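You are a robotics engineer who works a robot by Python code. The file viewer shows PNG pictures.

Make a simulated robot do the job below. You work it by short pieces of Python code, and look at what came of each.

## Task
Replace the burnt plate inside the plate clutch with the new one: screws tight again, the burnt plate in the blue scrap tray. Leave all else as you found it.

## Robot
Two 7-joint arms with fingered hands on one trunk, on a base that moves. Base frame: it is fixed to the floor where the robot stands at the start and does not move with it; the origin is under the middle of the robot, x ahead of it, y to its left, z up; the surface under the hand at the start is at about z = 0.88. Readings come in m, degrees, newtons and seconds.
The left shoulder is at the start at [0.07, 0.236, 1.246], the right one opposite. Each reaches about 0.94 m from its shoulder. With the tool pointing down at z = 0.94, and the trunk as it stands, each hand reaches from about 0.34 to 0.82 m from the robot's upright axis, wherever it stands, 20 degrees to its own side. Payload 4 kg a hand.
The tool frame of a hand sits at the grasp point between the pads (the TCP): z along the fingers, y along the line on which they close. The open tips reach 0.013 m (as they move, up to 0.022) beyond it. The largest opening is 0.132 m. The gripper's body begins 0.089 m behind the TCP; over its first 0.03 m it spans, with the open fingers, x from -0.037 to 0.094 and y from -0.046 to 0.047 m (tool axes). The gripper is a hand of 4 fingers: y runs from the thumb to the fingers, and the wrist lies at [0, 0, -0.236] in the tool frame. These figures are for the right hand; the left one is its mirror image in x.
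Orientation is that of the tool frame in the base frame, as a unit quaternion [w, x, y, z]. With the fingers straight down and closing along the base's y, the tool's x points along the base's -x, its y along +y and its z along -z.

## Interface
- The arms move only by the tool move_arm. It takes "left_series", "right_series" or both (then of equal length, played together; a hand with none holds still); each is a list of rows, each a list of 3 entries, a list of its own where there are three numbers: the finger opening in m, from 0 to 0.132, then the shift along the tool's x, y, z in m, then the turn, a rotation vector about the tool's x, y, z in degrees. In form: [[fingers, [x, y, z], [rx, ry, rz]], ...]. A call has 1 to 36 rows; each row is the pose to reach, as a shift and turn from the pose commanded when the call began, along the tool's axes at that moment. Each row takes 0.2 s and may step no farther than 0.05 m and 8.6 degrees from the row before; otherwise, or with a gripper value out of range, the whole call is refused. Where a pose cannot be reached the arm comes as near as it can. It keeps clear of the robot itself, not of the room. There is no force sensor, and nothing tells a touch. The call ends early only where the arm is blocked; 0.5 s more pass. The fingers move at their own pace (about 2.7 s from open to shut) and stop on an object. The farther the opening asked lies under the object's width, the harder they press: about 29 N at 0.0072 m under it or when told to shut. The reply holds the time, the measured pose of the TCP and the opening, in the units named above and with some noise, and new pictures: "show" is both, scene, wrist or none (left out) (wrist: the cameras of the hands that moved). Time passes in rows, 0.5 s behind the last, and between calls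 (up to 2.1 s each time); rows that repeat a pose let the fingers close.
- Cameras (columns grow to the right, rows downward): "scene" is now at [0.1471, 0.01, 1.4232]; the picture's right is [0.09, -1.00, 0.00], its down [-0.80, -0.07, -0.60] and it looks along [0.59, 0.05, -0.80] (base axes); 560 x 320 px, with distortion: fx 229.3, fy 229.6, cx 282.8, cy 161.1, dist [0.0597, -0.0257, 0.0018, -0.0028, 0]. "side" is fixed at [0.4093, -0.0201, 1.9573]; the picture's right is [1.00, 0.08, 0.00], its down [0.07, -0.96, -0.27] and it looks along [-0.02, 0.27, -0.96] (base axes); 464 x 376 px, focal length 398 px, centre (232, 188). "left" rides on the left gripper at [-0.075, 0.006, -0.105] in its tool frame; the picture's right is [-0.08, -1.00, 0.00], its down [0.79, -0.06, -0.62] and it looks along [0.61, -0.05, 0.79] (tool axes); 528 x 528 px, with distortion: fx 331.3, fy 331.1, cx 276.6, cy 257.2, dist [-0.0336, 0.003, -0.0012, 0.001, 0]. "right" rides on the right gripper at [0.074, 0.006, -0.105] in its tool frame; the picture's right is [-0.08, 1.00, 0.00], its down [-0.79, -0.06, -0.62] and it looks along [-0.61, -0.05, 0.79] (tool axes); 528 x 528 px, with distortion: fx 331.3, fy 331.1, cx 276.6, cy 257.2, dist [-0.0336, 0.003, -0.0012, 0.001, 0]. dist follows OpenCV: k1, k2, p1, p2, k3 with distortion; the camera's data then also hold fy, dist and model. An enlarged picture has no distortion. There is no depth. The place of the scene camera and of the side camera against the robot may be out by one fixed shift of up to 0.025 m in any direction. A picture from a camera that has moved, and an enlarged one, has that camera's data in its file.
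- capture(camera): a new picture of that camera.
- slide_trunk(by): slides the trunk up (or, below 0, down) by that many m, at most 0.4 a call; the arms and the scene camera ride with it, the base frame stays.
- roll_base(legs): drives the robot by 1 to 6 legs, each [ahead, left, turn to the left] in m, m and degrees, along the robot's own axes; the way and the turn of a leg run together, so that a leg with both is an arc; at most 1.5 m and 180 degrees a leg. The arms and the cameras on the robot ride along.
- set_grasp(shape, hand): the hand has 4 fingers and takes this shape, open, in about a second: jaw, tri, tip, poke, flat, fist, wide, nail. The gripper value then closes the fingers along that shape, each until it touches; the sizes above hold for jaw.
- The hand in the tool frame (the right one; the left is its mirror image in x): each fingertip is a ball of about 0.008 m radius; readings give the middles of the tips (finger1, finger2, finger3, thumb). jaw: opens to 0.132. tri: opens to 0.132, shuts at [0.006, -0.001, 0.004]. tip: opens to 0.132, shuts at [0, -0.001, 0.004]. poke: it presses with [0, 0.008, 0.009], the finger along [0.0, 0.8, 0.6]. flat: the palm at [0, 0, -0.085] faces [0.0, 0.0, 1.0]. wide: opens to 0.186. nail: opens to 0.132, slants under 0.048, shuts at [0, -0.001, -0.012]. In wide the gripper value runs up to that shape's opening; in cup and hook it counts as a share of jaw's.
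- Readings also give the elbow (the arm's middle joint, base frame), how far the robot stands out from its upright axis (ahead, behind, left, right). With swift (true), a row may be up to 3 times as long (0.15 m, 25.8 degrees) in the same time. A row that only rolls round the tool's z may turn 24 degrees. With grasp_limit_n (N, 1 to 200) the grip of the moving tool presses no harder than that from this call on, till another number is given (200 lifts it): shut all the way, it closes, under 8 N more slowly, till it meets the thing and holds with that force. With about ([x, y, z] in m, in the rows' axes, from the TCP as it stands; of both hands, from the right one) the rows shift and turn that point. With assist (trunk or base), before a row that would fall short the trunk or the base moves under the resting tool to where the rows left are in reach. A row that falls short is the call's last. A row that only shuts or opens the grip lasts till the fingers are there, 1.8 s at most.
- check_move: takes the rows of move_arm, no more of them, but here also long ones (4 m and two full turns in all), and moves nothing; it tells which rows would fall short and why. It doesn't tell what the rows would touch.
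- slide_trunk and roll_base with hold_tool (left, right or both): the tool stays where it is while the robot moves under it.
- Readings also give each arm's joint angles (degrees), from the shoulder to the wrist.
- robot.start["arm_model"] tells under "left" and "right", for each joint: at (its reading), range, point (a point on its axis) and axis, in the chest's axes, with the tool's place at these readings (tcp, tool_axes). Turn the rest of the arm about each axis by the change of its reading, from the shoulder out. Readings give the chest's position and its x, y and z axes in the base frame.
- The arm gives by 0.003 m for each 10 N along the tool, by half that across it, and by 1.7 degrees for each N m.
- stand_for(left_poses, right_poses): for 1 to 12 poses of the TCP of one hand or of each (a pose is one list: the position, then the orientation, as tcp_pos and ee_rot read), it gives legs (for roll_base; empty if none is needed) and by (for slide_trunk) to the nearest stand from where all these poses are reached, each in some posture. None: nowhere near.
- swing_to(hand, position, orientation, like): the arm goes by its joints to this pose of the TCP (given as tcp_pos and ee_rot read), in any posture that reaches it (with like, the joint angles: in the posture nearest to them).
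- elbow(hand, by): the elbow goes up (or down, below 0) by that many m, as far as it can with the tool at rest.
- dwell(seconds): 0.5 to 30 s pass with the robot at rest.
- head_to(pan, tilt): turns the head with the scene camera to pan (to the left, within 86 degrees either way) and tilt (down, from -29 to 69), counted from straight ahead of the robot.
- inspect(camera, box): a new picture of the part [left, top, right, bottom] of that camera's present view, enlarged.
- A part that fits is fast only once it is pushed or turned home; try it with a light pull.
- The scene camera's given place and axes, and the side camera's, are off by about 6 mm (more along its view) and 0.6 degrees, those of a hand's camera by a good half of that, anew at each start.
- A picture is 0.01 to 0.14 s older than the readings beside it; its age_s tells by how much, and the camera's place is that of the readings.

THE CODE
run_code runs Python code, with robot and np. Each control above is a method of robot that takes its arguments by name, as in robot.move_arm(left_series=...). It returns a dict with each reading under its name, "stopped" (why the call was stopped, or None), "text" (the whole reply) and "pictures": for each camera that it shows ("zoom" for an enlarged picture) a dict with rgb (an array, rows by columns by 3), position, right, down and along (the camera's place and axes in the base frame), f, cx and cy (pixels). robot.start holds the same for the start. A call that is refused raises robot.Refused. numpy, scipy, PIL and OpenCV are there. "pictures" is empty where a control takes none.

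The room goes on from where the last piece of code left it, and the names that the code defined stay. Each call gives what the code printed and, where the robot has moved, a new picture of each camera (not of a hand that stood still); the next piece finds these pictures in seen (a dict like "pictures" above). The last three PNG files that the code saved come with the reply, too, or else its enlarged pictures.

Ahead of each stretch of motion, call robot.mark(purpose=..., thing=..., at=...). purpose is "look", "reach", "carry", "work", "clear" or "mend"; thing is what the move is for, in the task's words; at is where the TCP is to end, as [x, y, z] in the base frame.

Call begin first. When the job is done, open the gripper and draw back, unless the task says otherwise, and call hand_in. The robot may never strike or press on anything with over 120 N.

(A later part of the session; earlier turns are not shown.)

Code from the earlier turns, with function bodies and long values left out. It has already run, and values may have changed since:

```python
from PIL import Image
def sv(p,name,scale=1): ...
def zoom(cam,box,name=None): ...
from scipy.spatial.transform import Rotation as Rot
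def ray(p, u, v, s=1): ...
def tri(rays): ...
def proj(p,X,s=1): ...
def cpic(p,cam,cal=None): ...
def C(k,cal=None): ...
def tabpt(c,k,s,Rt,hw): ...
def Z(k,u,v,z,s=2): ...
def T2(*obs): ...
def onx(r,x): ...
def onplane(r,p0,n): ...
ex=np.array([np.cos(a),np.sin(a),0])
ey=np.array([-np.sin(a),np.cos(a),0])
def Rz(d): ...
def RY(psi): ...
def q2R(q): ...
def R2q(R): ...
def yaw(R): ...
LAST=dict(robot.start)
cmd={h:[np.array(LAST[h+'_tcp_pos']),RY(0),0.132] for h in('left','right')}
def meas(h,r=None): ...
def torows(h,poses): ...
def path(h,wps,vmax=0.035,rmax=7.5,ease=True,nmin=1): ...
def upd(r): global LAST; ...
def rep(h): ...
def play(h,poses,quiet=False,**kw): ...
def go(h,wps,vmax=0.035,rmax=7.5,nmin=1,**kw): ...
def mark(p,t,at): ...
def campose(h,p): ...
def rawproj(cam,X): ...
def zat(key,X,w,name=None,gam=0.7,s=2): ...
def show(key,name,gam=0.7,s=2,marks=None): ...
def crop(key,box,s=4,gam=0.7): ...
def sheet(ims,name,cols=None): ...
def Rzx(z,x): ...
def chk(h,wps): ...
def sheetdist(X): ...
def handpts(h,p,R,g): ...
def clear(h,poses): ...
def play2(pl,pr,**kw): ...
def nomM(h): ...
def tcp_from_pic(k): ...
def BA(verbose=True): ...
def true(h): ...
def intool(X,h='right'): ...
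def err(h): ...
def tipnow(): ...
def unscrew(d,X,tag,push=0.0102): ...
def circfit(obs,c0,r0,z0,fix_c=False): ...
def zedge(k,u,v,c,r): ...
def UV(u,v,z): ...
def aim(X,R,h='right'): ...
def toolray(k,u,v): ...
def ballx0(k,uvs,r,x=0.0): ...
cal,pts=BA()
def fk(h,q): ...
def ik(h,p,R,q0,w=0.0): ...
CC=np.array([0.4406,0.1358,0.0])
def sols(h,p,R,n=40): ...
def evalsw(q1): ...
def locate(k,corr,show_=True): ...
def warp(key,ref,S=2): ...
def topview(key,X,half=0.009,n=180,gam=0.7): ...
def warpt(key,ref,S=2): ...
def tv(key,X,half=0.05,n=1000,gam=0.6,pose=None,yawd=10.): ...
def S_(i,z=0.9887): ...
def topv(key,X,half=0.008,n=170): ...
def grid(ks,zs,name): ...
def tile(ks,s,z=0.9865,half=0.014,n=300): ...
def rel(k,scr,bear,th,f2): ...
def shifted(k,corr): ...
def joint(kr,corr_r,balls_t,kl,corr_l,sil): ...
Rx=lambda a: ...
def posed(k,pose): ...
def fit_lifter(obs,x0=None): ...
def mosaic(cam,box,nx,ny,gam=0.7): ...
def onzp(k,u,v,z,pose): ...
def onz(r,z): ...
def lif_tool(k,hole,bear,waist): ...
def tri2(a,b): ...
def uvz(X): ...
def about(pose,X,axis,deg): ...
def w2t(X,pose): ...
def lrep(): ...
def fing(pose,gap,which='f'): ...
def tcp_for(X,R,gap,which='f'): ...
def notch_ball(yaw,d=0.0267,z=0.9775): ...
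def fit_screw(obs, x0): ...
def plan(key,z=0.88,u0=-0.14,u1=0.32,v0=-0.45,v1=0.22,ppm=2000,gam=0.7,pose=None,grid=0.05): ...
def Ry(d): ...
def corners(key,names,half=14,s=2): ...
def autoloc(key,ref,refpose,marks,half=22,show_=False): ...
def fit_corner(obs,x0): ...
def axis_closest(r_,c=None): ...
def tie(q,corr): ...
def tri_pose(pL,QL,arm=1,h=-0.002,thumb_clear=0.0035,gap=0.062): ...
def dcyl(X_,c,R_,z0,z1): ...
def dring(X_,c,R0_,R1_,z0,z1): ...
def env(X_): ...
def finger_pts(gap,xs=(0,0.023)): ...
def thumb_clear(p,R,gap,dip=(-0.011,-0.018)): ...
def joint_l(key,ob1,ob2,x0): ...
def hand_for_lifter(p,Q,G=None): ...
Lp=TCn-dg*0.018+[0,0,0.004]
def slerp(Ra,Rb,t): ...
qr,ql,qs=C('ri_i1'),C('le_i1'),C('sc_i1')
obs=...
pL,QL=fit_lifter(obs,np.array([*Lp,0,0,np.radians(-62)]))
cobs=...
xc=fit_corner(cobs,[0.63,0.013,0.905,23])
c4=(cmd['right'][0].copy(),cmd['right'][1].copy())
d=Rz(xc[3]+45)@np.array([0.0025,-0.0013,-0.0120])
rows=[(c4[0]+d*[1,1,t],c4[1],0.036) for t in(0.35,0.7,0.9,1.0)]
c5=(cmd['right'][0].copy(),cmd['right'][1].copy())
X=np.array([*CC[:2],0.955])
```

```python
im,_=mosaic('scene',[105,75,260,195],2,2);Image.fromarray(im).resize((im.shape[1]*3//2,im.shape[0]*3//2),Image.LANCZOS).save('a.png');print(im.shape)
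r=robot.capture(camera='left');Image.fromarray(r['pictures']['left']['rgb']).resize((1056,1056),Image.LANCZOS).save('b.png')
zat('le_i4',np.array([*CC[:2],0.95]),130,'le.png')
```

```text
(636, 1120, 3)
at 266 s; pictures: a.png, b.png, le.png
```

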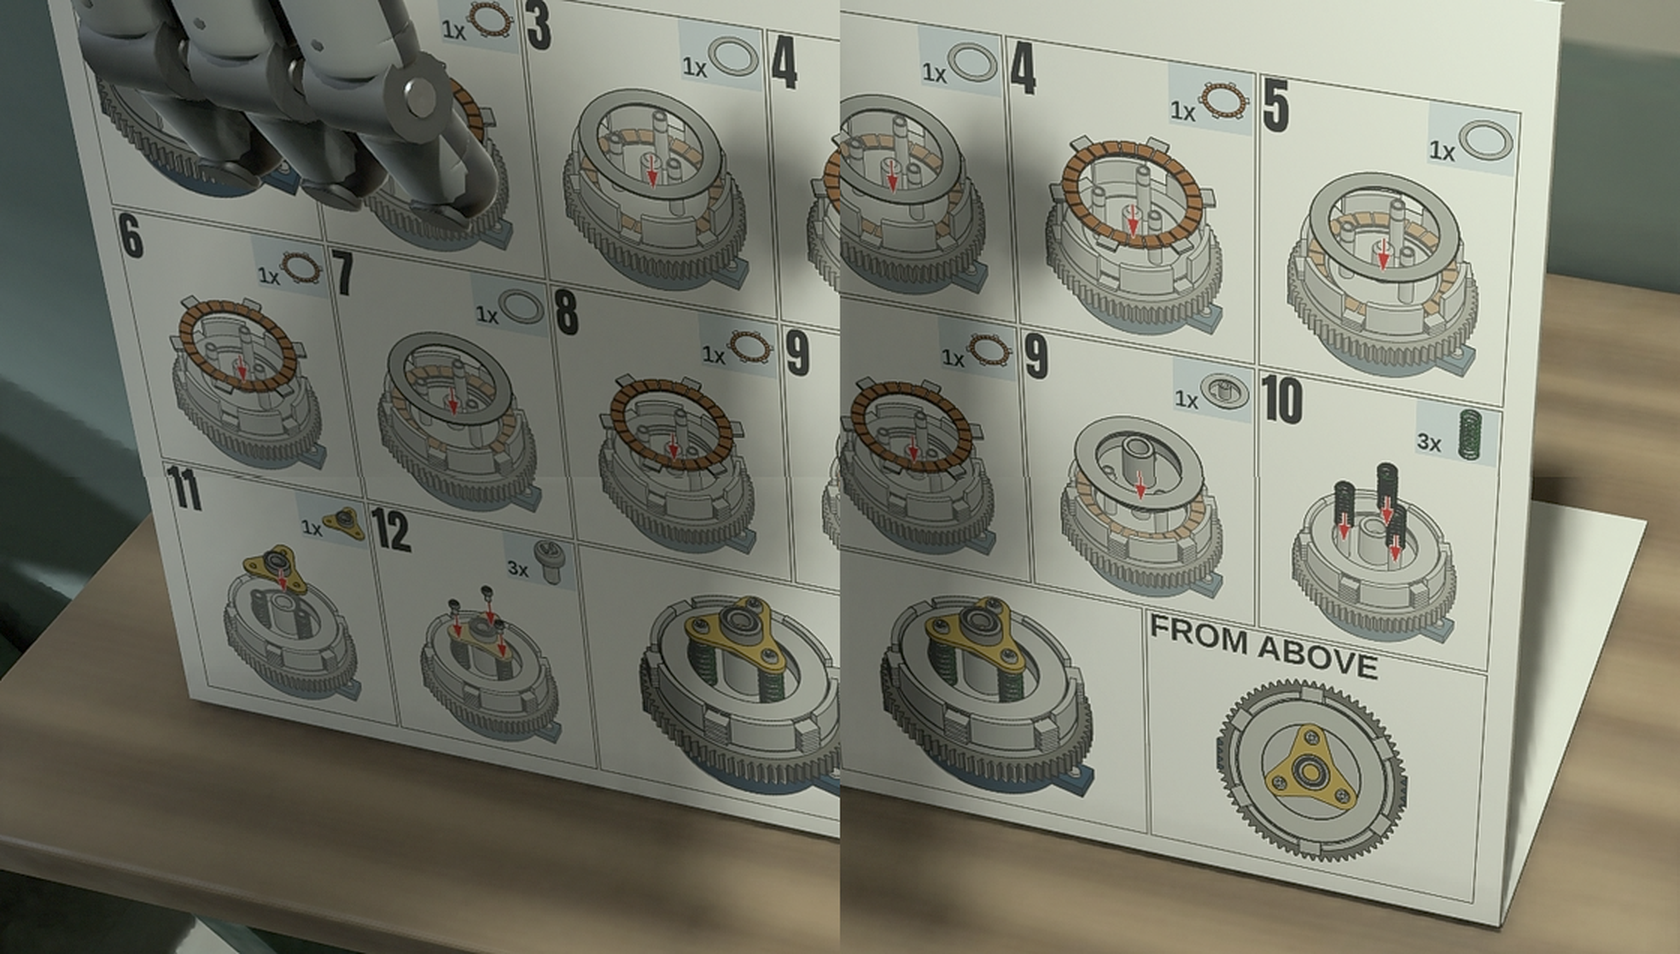

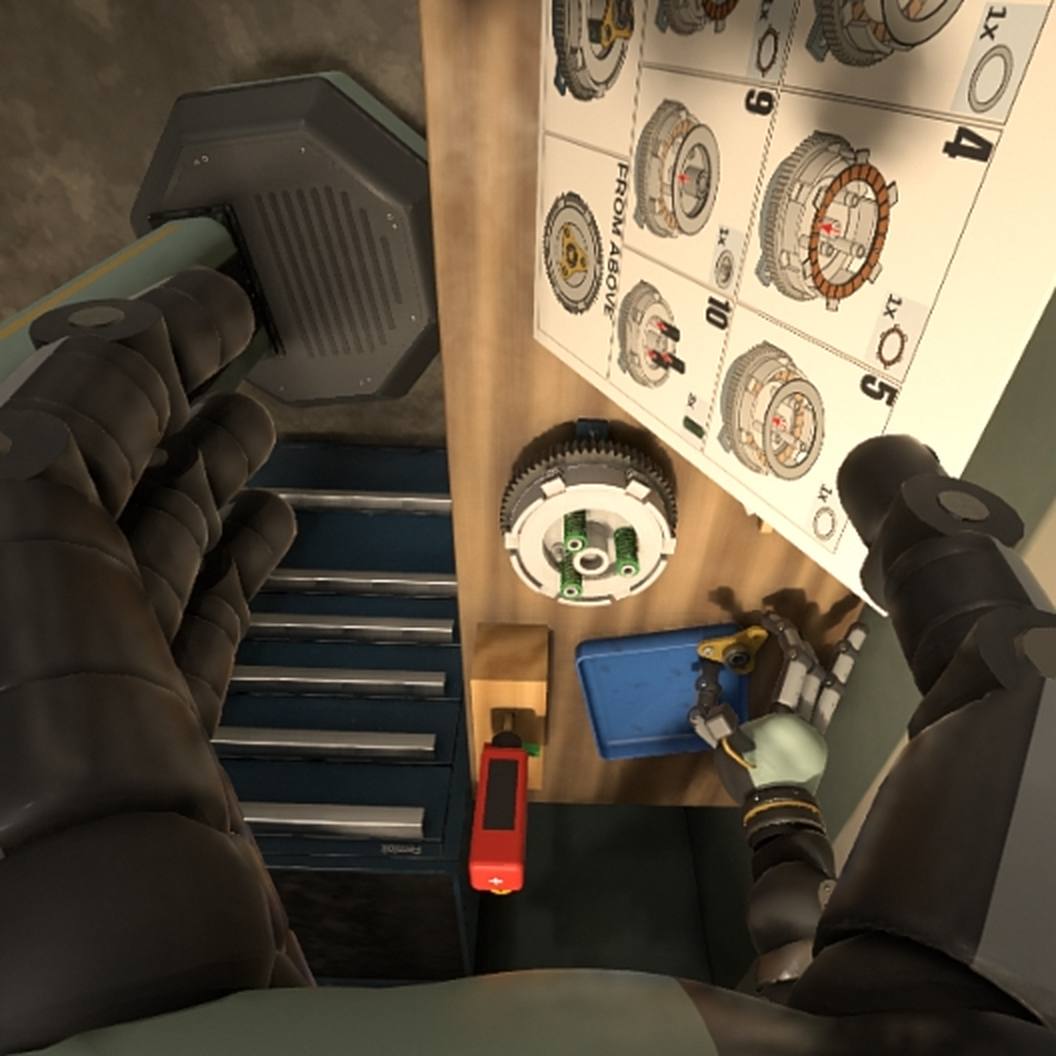

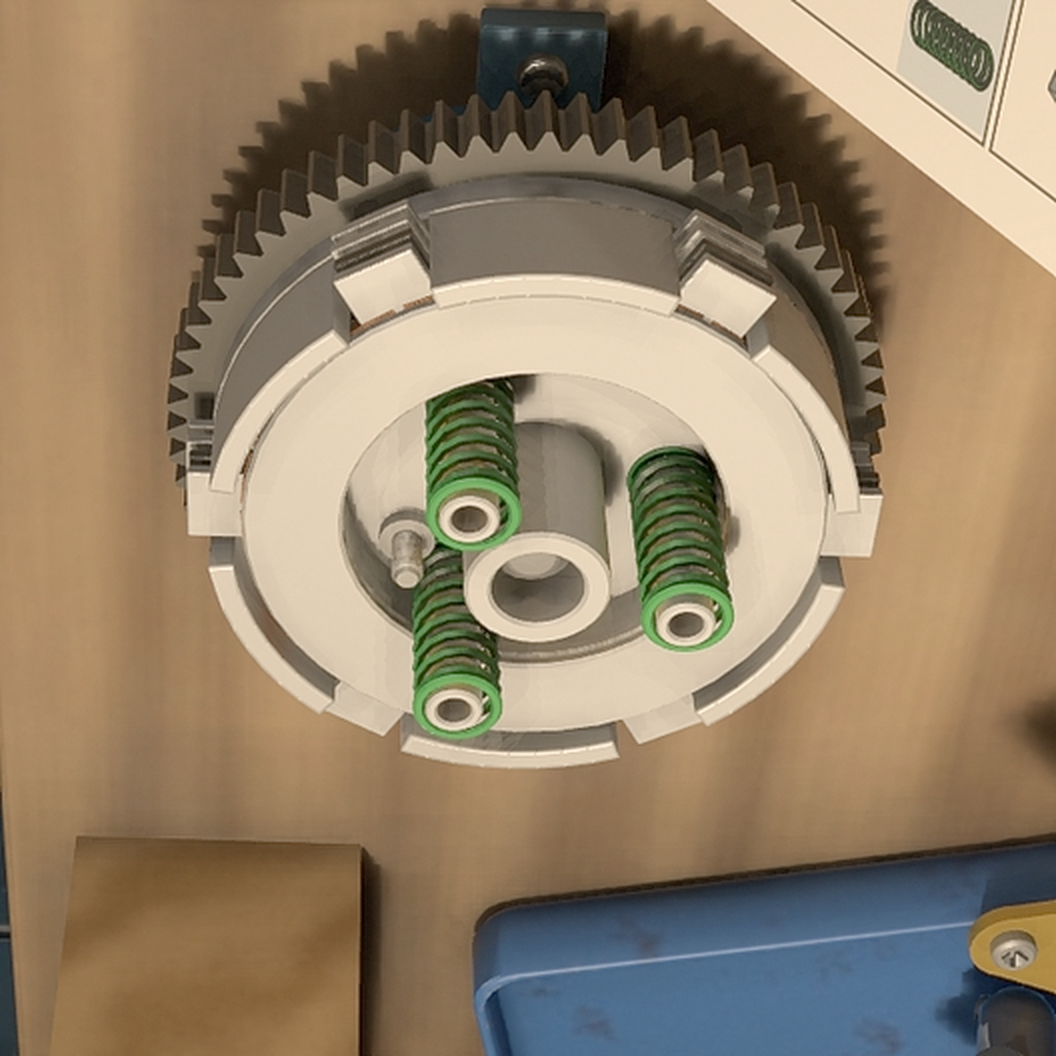

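```python
E=(-0.0020*ex-0.0010*ey+np.array([0,0,0.0004]))
SB=np.array([0,-0.0005,0.0045])
def spring_pose(c,z,psi):
    R=RY(psi)@Rx(-1.7);return np.array([c[0],c[1],z])-R@SB,R
go('right',[(c5[0]+[0,0,0.04],c5[1],0.08)],vmax=0.02,quiet=True,grasp_limit_n=200)
r=robot.set_grasp(shape='tip',hand='right');upd(r);cmd['right'][2]=0.132
ps,Rs=spring_pose(S_(0),0.968,30)
mark('reach','spring 1 of 3',ps)
go('right',[(UV(0.10,-0.09,1.0),RY(0),0.05),(ps-E+[0.004,-0.004,0.04],Rs,0.03),(ps-E+[0,0,0.02],Rs,0.03),(ps-E,Rs,0.03)],vmax=0.028,rmax=7.5)
zat('ri_j1',np.array([*CC[:2],0.96]),380,'ri.png',gam=0.8)
```

```text
right t 271.1 pos [0.4669 0.1405 0.9723] yaw 29.7 err mm [-1.796  -1.6667  0.1871] rot err [ 0.1  -0.07 -0.35] gap 0.0296 stopped None
   tips [[0.0225, 0.0976, -0.0084], [0.0001, 0.0232, 0.0042], [-0.0231, 0.1029, -0.012], [-0.0001, -0.0252, 0.0043]] j [117.5, 10.5, -117.7, 103.1, -60.5, 21.5, 80.3] chest [0.0038, 0.0018, 1.2457]
at 271 s; pictures: scene, right, side, ri.png
```

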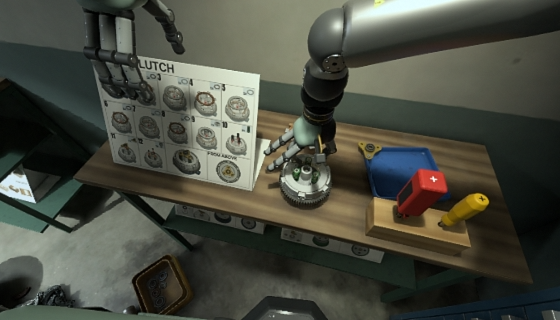

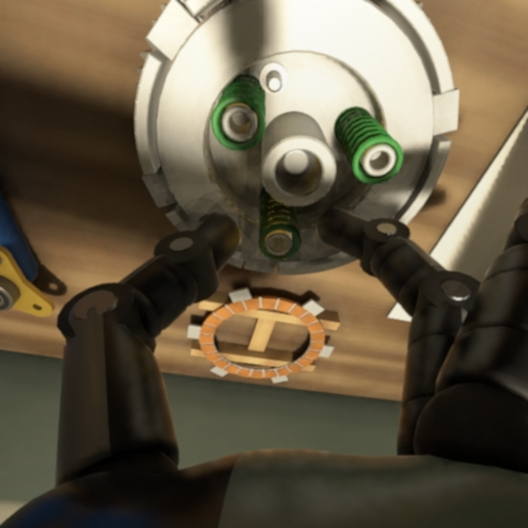

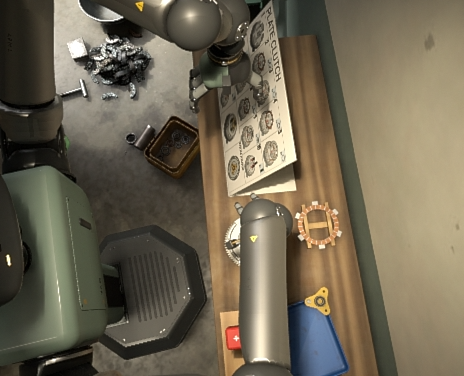

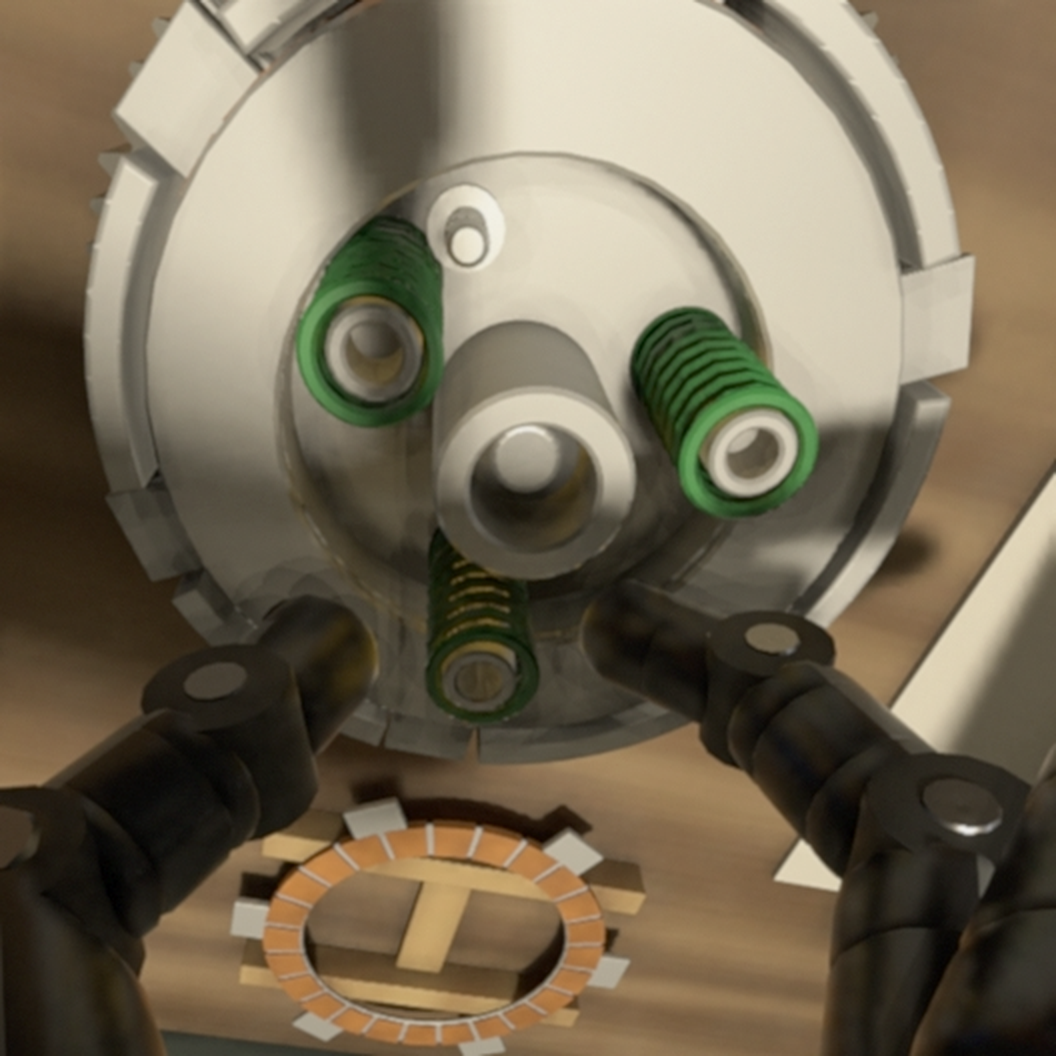

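```python
pose=locate('ri_j1',[(S_(0,0.9753),481,679),(S_(1,0.9753),753,453),(S_(2,0.9753),373,352),(pts['T2m'],969,367),(pts['T2p'],975,254),(pts['T4p'],113,114),(pts['T5m'],106,497)])
print('err',uvz(CC+pose[0]-cmd['right'][0]))
c=onz(ray(posed('ri_j1',pose),483,673,2),0.9753);print(uvz(c),np.round(w2t(np.array([c[0],c[1],0.968]),pose)*1000,1))
```

```text
locate: shift mm [ 0.5943 -0.0753  1.3387] yaw -0.22 res [-0.   2.4  0.3  4.1  3.2  4.8 -3.1 -4.1 -1.4 -2.8 -0.1 -4.4  0.3 -1.3]
err [-3.4 -1.6  0.8]
[ 25.4  -0.1 975.3] [-0.1 -0.1  4.9]
at 271 s; pictures: none, as the robot has not moved
```

```python
c0=(cmd['right'][0].copy(),cmd['right'][1].copy());PICK_S={0:(c0,pose)}
SP={0:UV(0.242,-0.205,0.88),1:UV(0.242,-0.085,0.88),2:UV(0.242,-0.145,0.88)}
play('right',[(*c0,0.008)]*4,grasp_limit_n=3)
mark('carry','spring 1 of 3: to the table',SP[0]+[0,0,0.038])
play('right',[(c0[0]+[0,0,dz],c0[1],0.008) for dz in(0.003,0.010,0.020,0.032,0.044,0.052)])
zat('ri_j2',c0[0]+[0,0,0.035],220,'ri.png',gam=0.7);zat('le_j2',c0[0]+[0,0,0.035],90,'le.png');zat('sc_j2',c0[0]+[0,0,0.035],60,'sc.png')
```

```text
right t 272.8 pos [0.4669 0.1406 0.9722] yaw 29.7 err mm [-1.796  -1.5667  0.0871] rot err [ 0.1  -0.07 -0.35] gap 0.0112 stopped None
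   tips [[0.0226, 0.0927, -0.0049], [0.0006, 0.0135, 0.0054], [-0.0231, 0.0905, -0.0027], [-0.0003, -0.0146, 0.0037]] j [117.5, 10.5, -117.7, 103.1, -60.5, 21.5, 80.3] chest [0.0039, 0.0018, 1.2457]
right t 274.5 pos [0.4673 0.1409 1.024 ] yaw 29.7 err mm [-1.396  -1.2667 -0.1129] rot err [ 0.1  -0.07 -0.35] gap 0.0112 stopped None
   tips [[0.0221, 0.091, -0.0035], [0.0006, 0.0135, 0.0054], [-0.0231, 0.0902, -0.0026], [-0.0003, -0.0146, 0.0037]] j [122.9, 11.3, -115.4, 102.8, -63.0, 27.5, 79.7] chest [0.0037, 0.0018, 1.246]
at 274 s; pictures: scene, right, side, ri.png, le.png, sc.png
```

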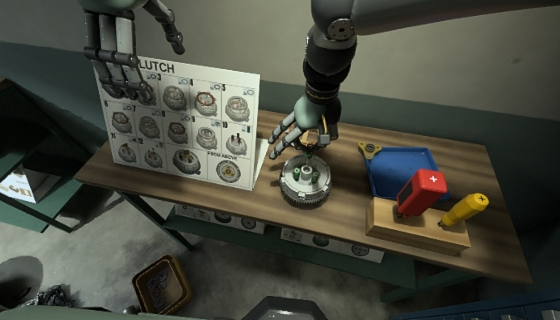

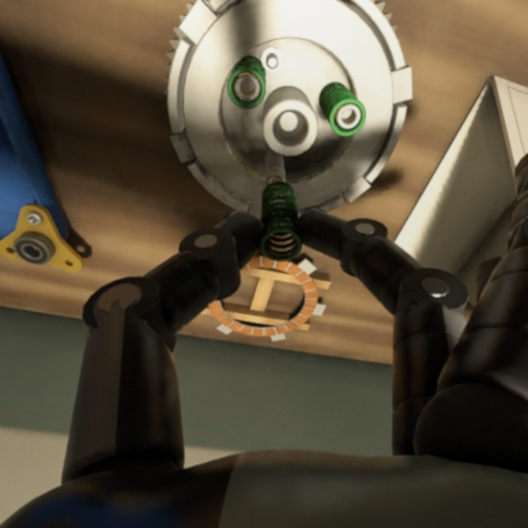

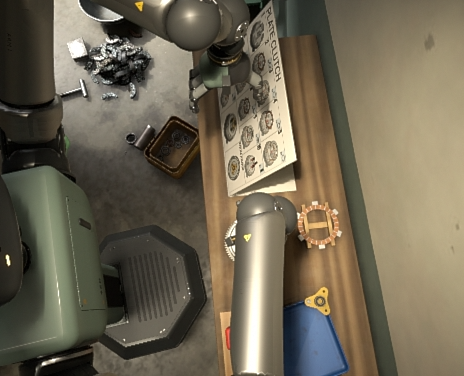

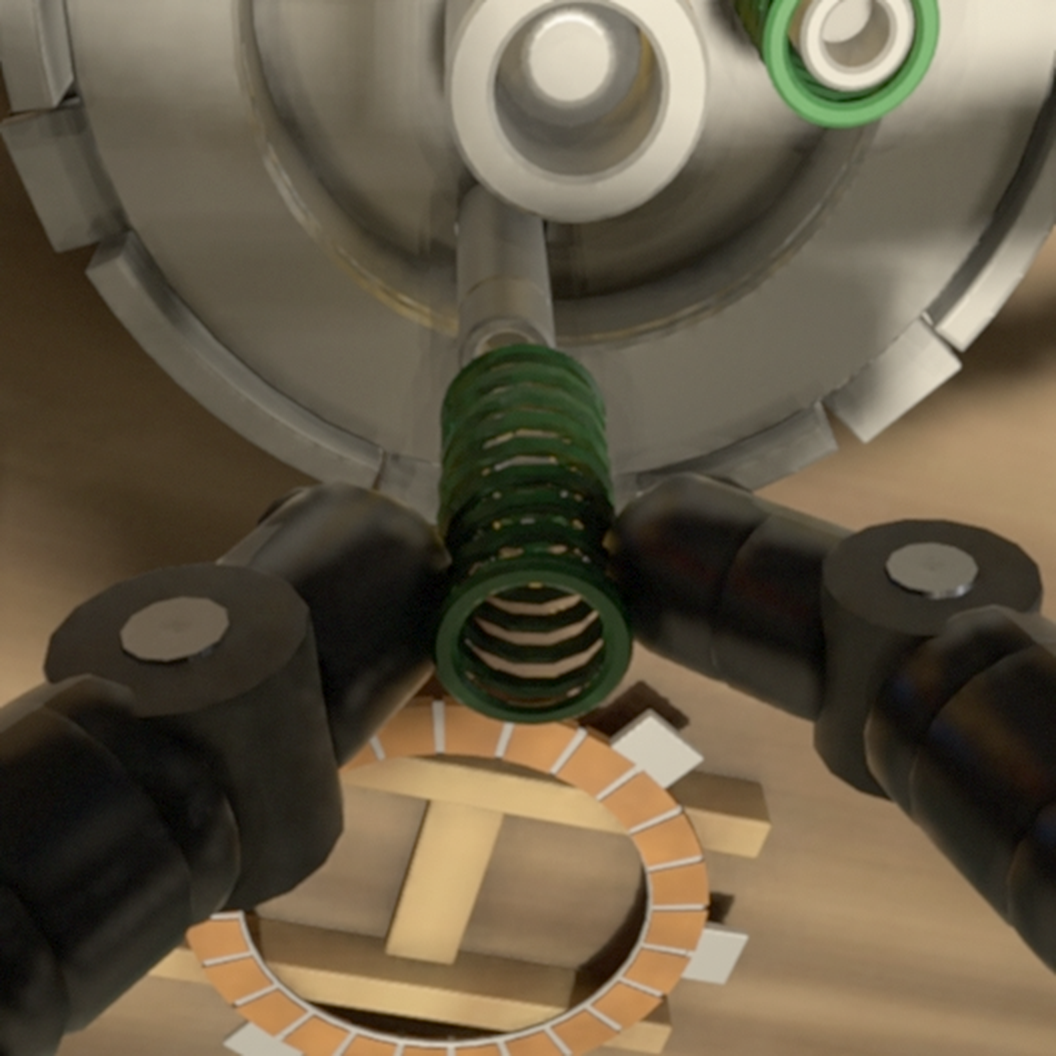

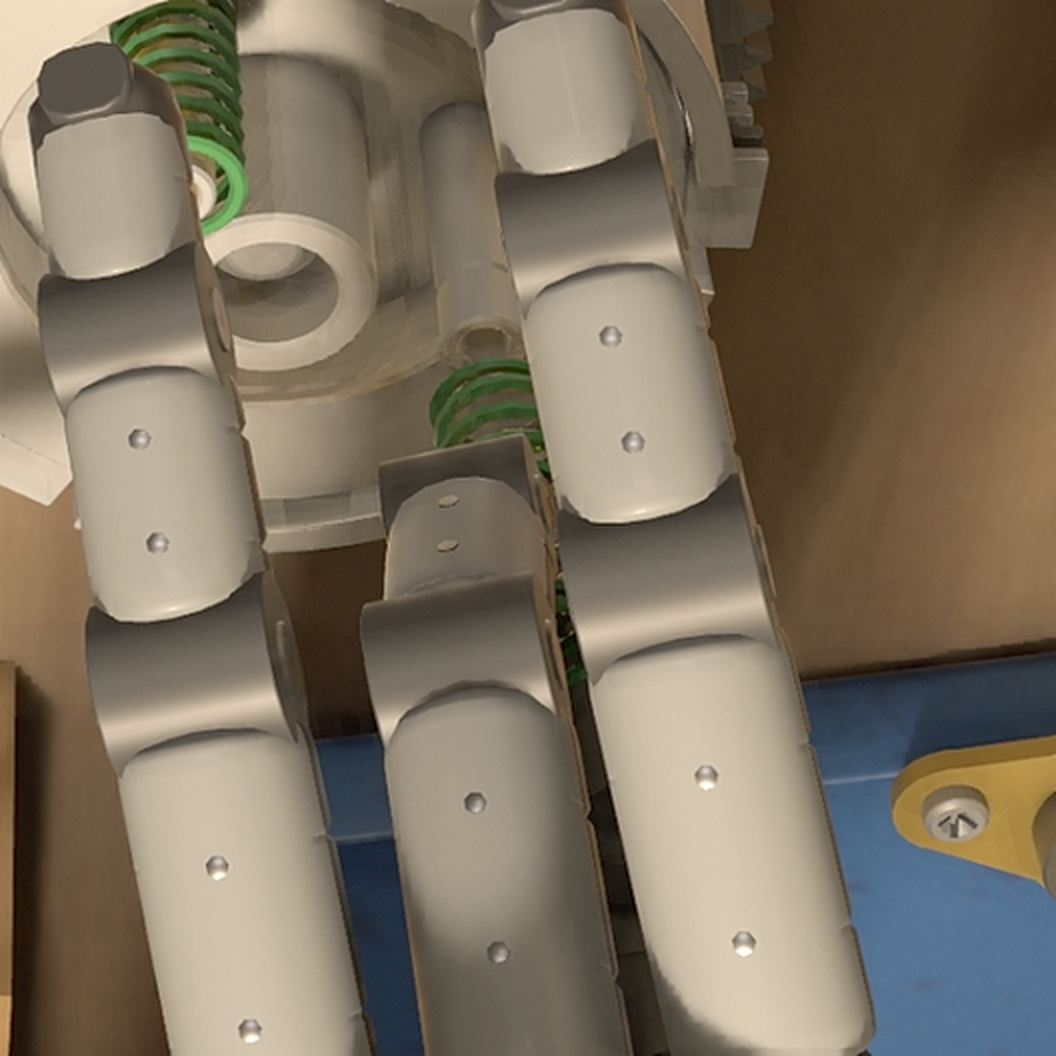

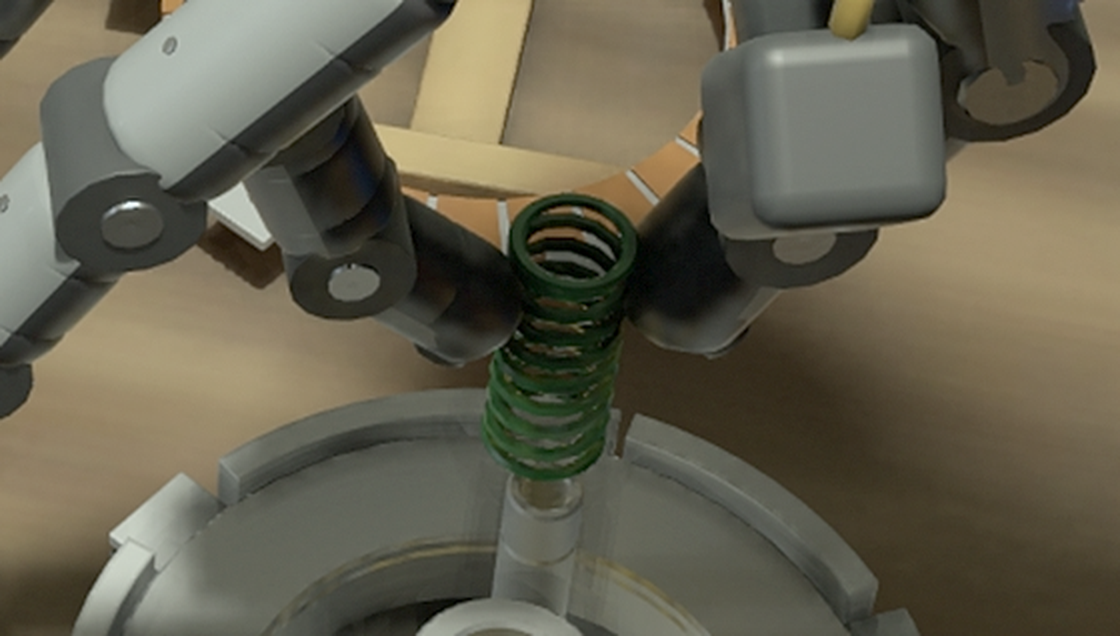

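```python
import inspect as _i
zat('siA',UV(0.1,-0.05,0.9),200,'a.png')
zat('scA',UV(0.1,-0.05,0.9),220,'b.png')
zat('riA',S_(0,0.98),528,'c.png')
```

```text
at 274 s; pictures: a.png, b.png, c.png
```

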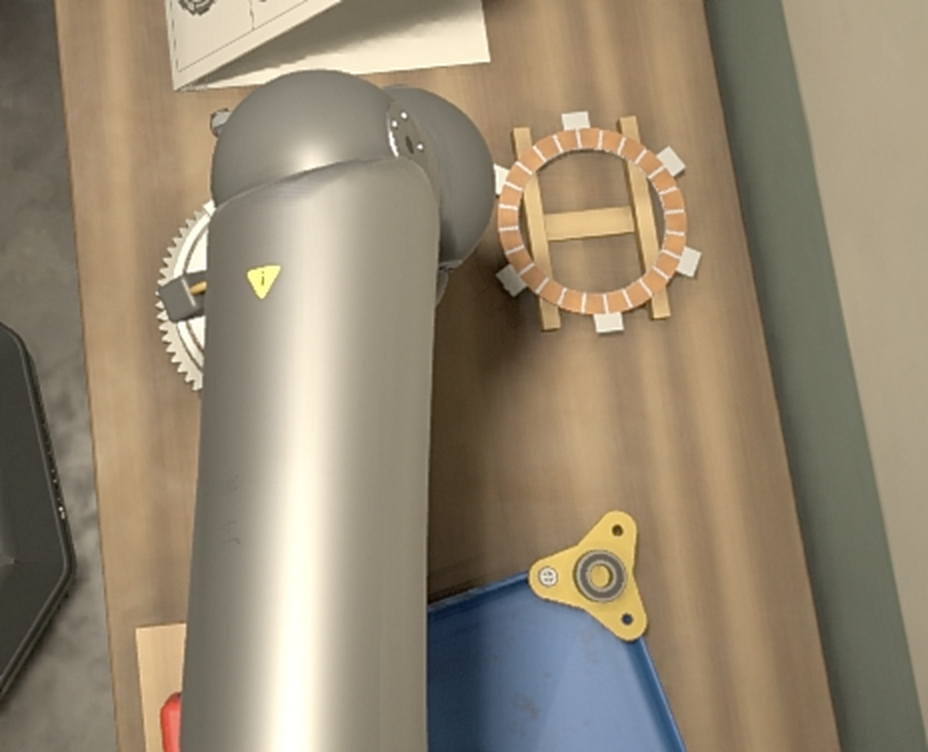

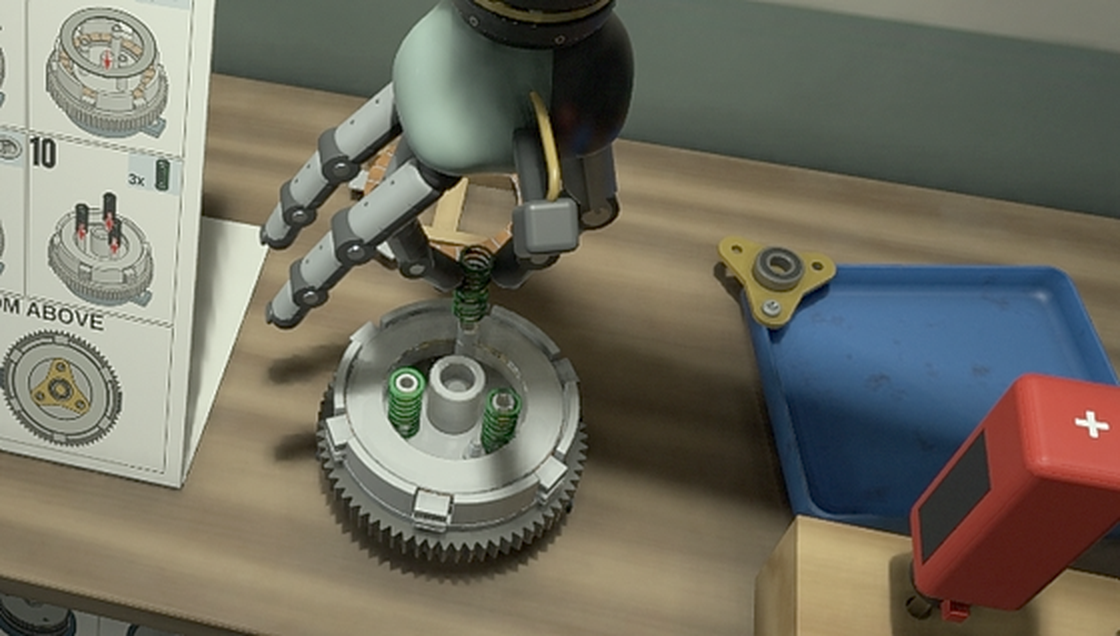

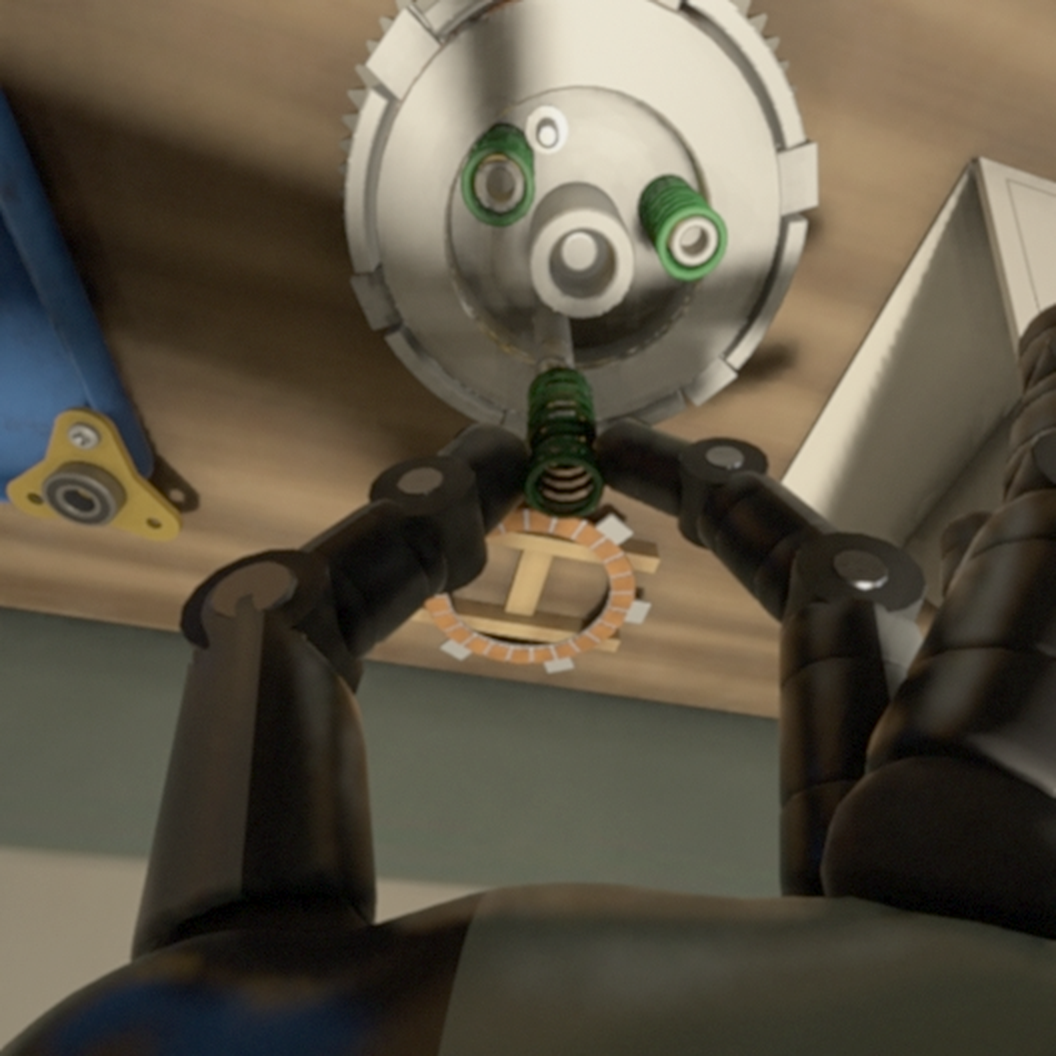

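```python
print(LAST['right_fingertips'], LAST['right_tcp_pos'] if 'right_tcp_pos' in LAST else list(LAST.keys()))
p,R=meas('right')
tips=LAST['right_fingertips']
T=np.array(list(tips.values())) if isinstance(tips,dict) else np.array(tips)
Tt=(T-p)@R
print(Tt*1000)
for i in (0,2,1):
  for psi in (25,40,55,70,85):
    pp,RR=spring_pose(SP[i],0.9147,psi)
    W=pp+Tt@RR.T
    print(i,psi,[ (np.round(uvz(w)*1000).tolist(), round(np.linalg.norm(w[:2]-[0.623,0])*1000)) for w in W[[0,2]]])
print(uvz(np.array([0.623,0,0.907])))
```

```text
[[0.0221, 0.091, -0.0035], [0.0006, 0.0135, 0.0054], [-0.0231, 0.0902, -0.0026], [-0.0003, -0.0146, 0.0037]] [0.4673, 0.1409, 1.024]
[[ 413.5058  145.4893 1031.6468]
 [ 470.5177   89.0788 1020.9132]
 [ 453.1797  167.1774 1031.3341]
 [ 485.206    65.0647 1021.8531]]
0 25 [([-203100.0, -141600.0, -107700.0], 360), ([-247000.0, -131000.0, -106700.0], 405)]
0 40 [([-204300.0, -259000.0, -107700.0], 372), ([-249500.0, -260100.0, -106700.0], 416)]
0 55 [([-175100.0, -372700.0, -107700.0], 391), ([-218500.0, -385400.0, -106700.0], 434)]
0 70 [([-117500.0, -474900.0, -107700.0], 413), ([-156100.0, -498400.0, -106700.0], 456)]
0 85 [([-35400.0, -558800.0, -107700.0], 437), ([-66600.0, -591500.0, -106700.0], 481)]
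2 25 [([-203100.0, -81600.0, -107700.0], 369), ([-247000.0, -71000.0, -106700.0], 414)]
2 40 [([-204300.0, -199000.0, -107700.0], 362), ([-249500.0, -200100.0, -106700.0], 407)]
2 55 [([-175100.0, -312700.0, -107700.0], 362), ([-218500.0, -325400.0, -106700.0], 407)]
2 70 [([-117500.0, -414900.0, -107700.0], 370), ([-156100.0, -438400.0, -106700.0], 415)]
2 85 [([-35400.0, -498800.0, -107700.0], 384), ([-66600.0, -531500.0, -106700.0], 428)]
1 25 [([-203100.0, -21600.0, -107700.0], 387), ([-247000.0, -11000.0, -106700.0], 432)]
1 40 [([-204300.0, -139000.0, -107700.0], 361), ([-249500.0, -140100.0, -106700.0], 406)]
1 55 [([-175100.0, -252700.0, -107700.0], 342), ([-218500.0, -265400.0, -106700.0], 388)]
1 70 [([-117500.0, -354900.0, -107700.0], 333), ([-156100.0, -378400.0, -106700.0], 378)]
1 85 [([-35400.0, -438800.0, -107700.0], 334), ([-66600.0, -471500.0, -106700.0], 378)]
[ 156.  -165.4  907. ]
at 274 s; pictures: none, as the robot has not moved
```

```python
Tt=np.array(LAST['right_fingertips'])
for i in (0,2,1):
  for psi in (25,40,55,70,85):
    pp,RR=spring_pose(SP[i],0.9147,psi)
    W=pp+Tt@RR.T
    print(i,psi,[ (np.round(uvz(w)).tolist(), round(np.linalg.norm(w[:2]-[0.623,0])*1000)) for w in W[[0,2]]])
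```

```text
0 25 [([197.0, -123.0, 925.0], 59), ([241.0, -112.0, 924.0], 100)]
0 40 [([177.0, -137.0, 925.0], 35), ([217.0, -115.0, 924.0], 79)]
0 55 [([162.0, -156.0, 925.0], 11), ([194.0, -125.0, 924.0], 56)]
0 70 [([152.0, -178.0, 925.0], 14), ([175.0, -140.0, 924.0], 32)]
0 85 [([148.0, -203.0, 925.0], 38), ([161.0, -159.0, 924.0], 8)]
2 25 [([197.0, -63.0, 925.0], 111), ([241.0, -52.0, 924.0], 142)]
2 40 [([177.0, -77.0, 925.0], 91), ([217.0, -55.0, 924.0], 126)]
2 55 [([162.0, -96.0, 925.0], 70), ([194.0, -65.0, 924.0], 108)]
2 70 [([152.0, -118.0, 925.0], 47), ([175.0, -80.0, 924.0], 88)]
2 85 [([148.0, -143.0, 925.0], 24), ([161.0, -99.0, 924.0], 66)]
1 25 [([197.0, -3.0, 925.0], 168), ([241.0, 8.0, 924.0], 193)]
1 40 [([177.0, -17.0, 925.0], 150), ([217.0, 5.0, 924.0], 181)]
1 55 [([162.0, -36.0, 925.0], 129), ([194.0, -5.0, 924.0], 165)]
1 70 [([152.0, -58.0, 925.0], 107), ([175.0, -20.0, 924.0], 147)]
1 85 [([148.0, -83.0, 925.0], 83), ([161.0, -39.0, 924.0], 126)]
at 274 s; pictures: none, as the robot has not moved
```

```python
a1=ray(C('siA'),783,0,2);a2=ray(C('siA'),927,590,2)
b1=ray(C('scA'),800,0,2);b2=ray(C('scA'),1119,50,2)
print(a1,b1)
na=np.cross(a1[1],a2[1]);na/=np.linalg.norm(na)
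for b in (b1,b2):
    t=((a1[0]-b[0])@na)/(b[1]@na);X=b[0]+t*b[1];print(uvz(X))
# wrist extents in the side picture
for (u,v,z) in [(493,185,1.21),(493,185,1.25),(213,180,1.28),(432,180,1.28),(320,70,1.28)]:
    print(uvz(Z('siA',u,v,z)))
print(uvz(cmd['right'][0]))
```

```text
(array([ 0.4079, -0.0121,  1.9619]), array([ 0.276 ,  0.3043, -0.9117])) (array([0.1219, 0.06  , 1.441 ]), array([ 0.8189, -0.0276, -0.5732]))
[ 301.8 -152.1  991.4]
[ 315.8 -340.7  979.1]
[  76.2    0.3 1210. ]
[  69.1   -7.2 1250. ]
[ -40.6   -0.7 1280. ]
[  41.2   -8.7 1280. ]
[   4.3   37.9 1280. ]
[  28.8    1.4 1024.1]
at 274 s; pictures: none, as the robot has not moved
```

```python
for (u,v) in [(5,848),(135,858),(380,880),(480,888)]:
    b=ray(C('riA'),u,v,2)
    t=((a1[0]-b[0])@na)/(b[1]@na);X=b[0]+t*b[1];print('paint',uvz(X))
for (u,v) in [(5,608),(180,628),(400,660),(775,716)]:
    print('edge',uvz(Z('riA',u,v,0.88)))
for (u,v) in [(706,0),(838,745)]:
    print('edge side',uvz(Z('siA',u,v,0.88)))
zat('siB',np.array([0.47,0.14,1.26]),130,'a.png')
zat('scB',np.array([0.47,0.14,1.2]),330,'b.png')
```

```text
paint [ 302.9 -180.3  992.1]
paint [ 299.9 -126.1  992.9]
paint [293.1 -15.4 996.1]
paint [290.4  32.8 997. ]
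edge [ 280.6 -241.2  880. ]
edge [ 275.7 -151.4  880. ]
edge [275.2 -27.3 880. ]
edge [275.8 225.  880. ]
edge side [280.6 163.3 880. ]
edge side [ 279.9 -266.5  880. ]
at 274 s; pictures: a.png, b.png
```

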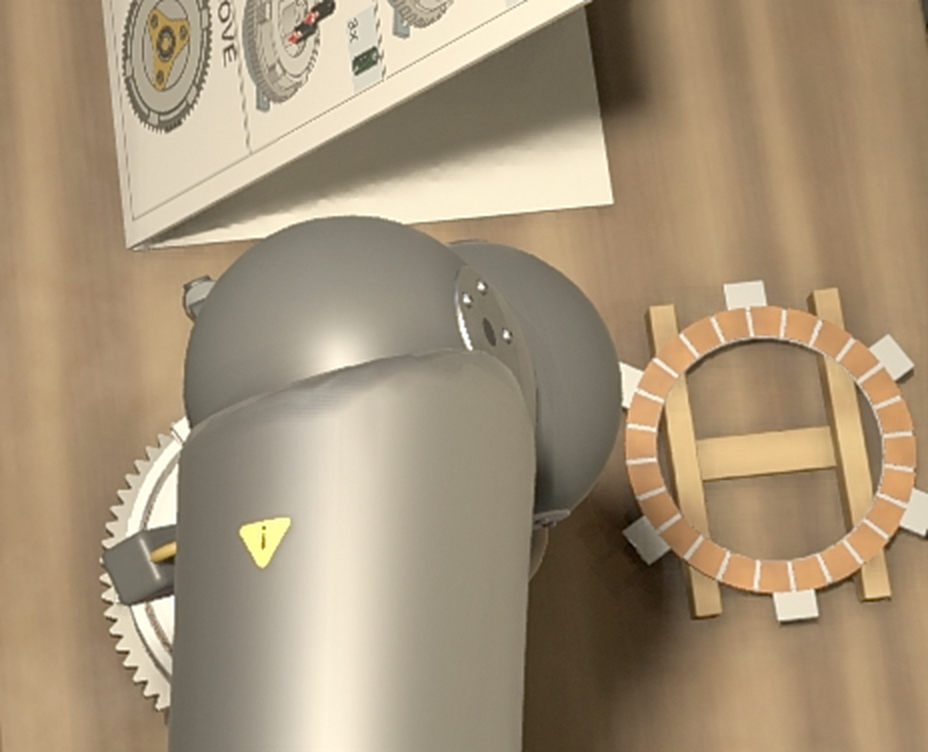

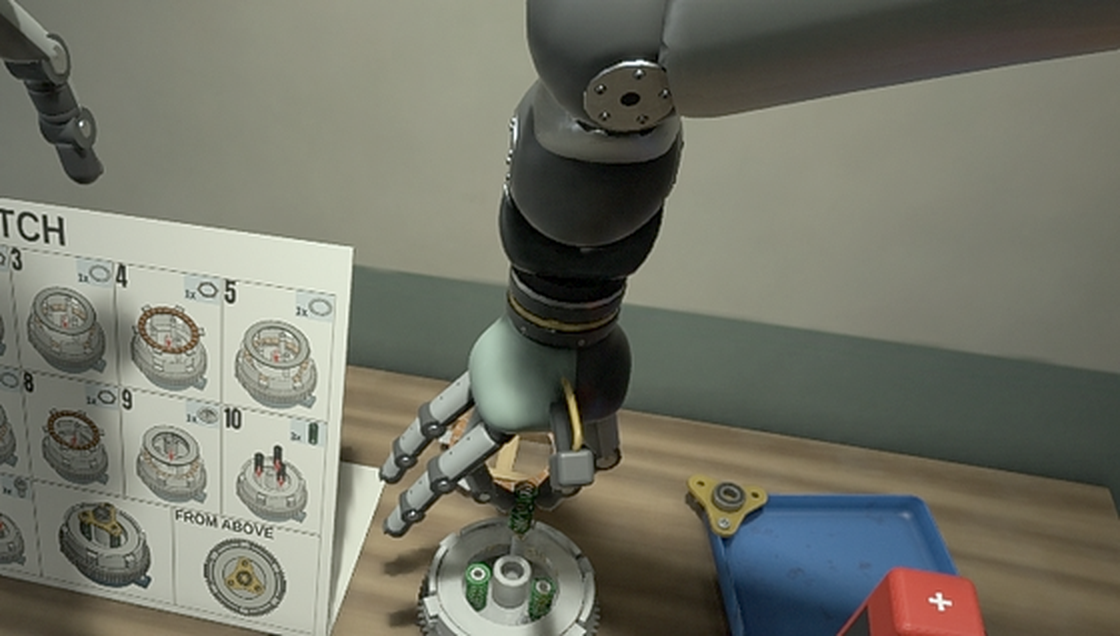

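```python
SP={0:UV(0.228,-0.205,0.88),2:UV(0.228,-0.145,0.88),1:UV(0.228,-0.085,0.88)}
p,R=spring_pose(SP[0],0.9147,30);p=p-E
mark('carry','spring 1 of 3',p)
w1=UV(0.12,-0.085,1.015)
wps=[(w1,R,0.008),(p+[-0.01,0.01,0.045],R,0.008),(p+[0,0,0.012],R,0.008)]
chk('right',wps+[(p,R,0.008)])
poses=path('right',wps,0.04)+[(p+[0,0,0.005],R,0.008),(p+[0,0,0.001],R,0.008)]
play('right',poses,grasp_limit_n=3)
zat('riB',SP[0]+[0,0,0.02],200,'a.png')
zat('scB',SP[0]+[0,0,0.02],95,'b.png')
```

```text
every row is in reach
right fingertips at the last pose, as now bent (base frame): [[0.635, 0.042, 0.925], [0.694, -0.013, 0.915], [0.676, 0.064, 0.925], [0.708, -0.038, 0.915]]
right t 277.8 pos [ 0.6998 -0.0252  0.9195] yaw 29.7 err mm [-2.5469 -0.3555 -0.3129] rot err [ 0.1  -0.07 -0.35] gap 0.0112 stopped None
   tips [[0.0221, 0.091, -0.0035], [0.0006, 0.0135, 0.0054], [-0.0231, 0.0902, -0.0026], [-0.0003, -0.0146, 0.0037]] j [105.3, 23.3, -126.3, 66.0, -66.3, 26.1, 32.1] chest [0.0039, 0.0013, 1.2451]
at 278 s; pictures: scene, right, side, a.png, b.png
```

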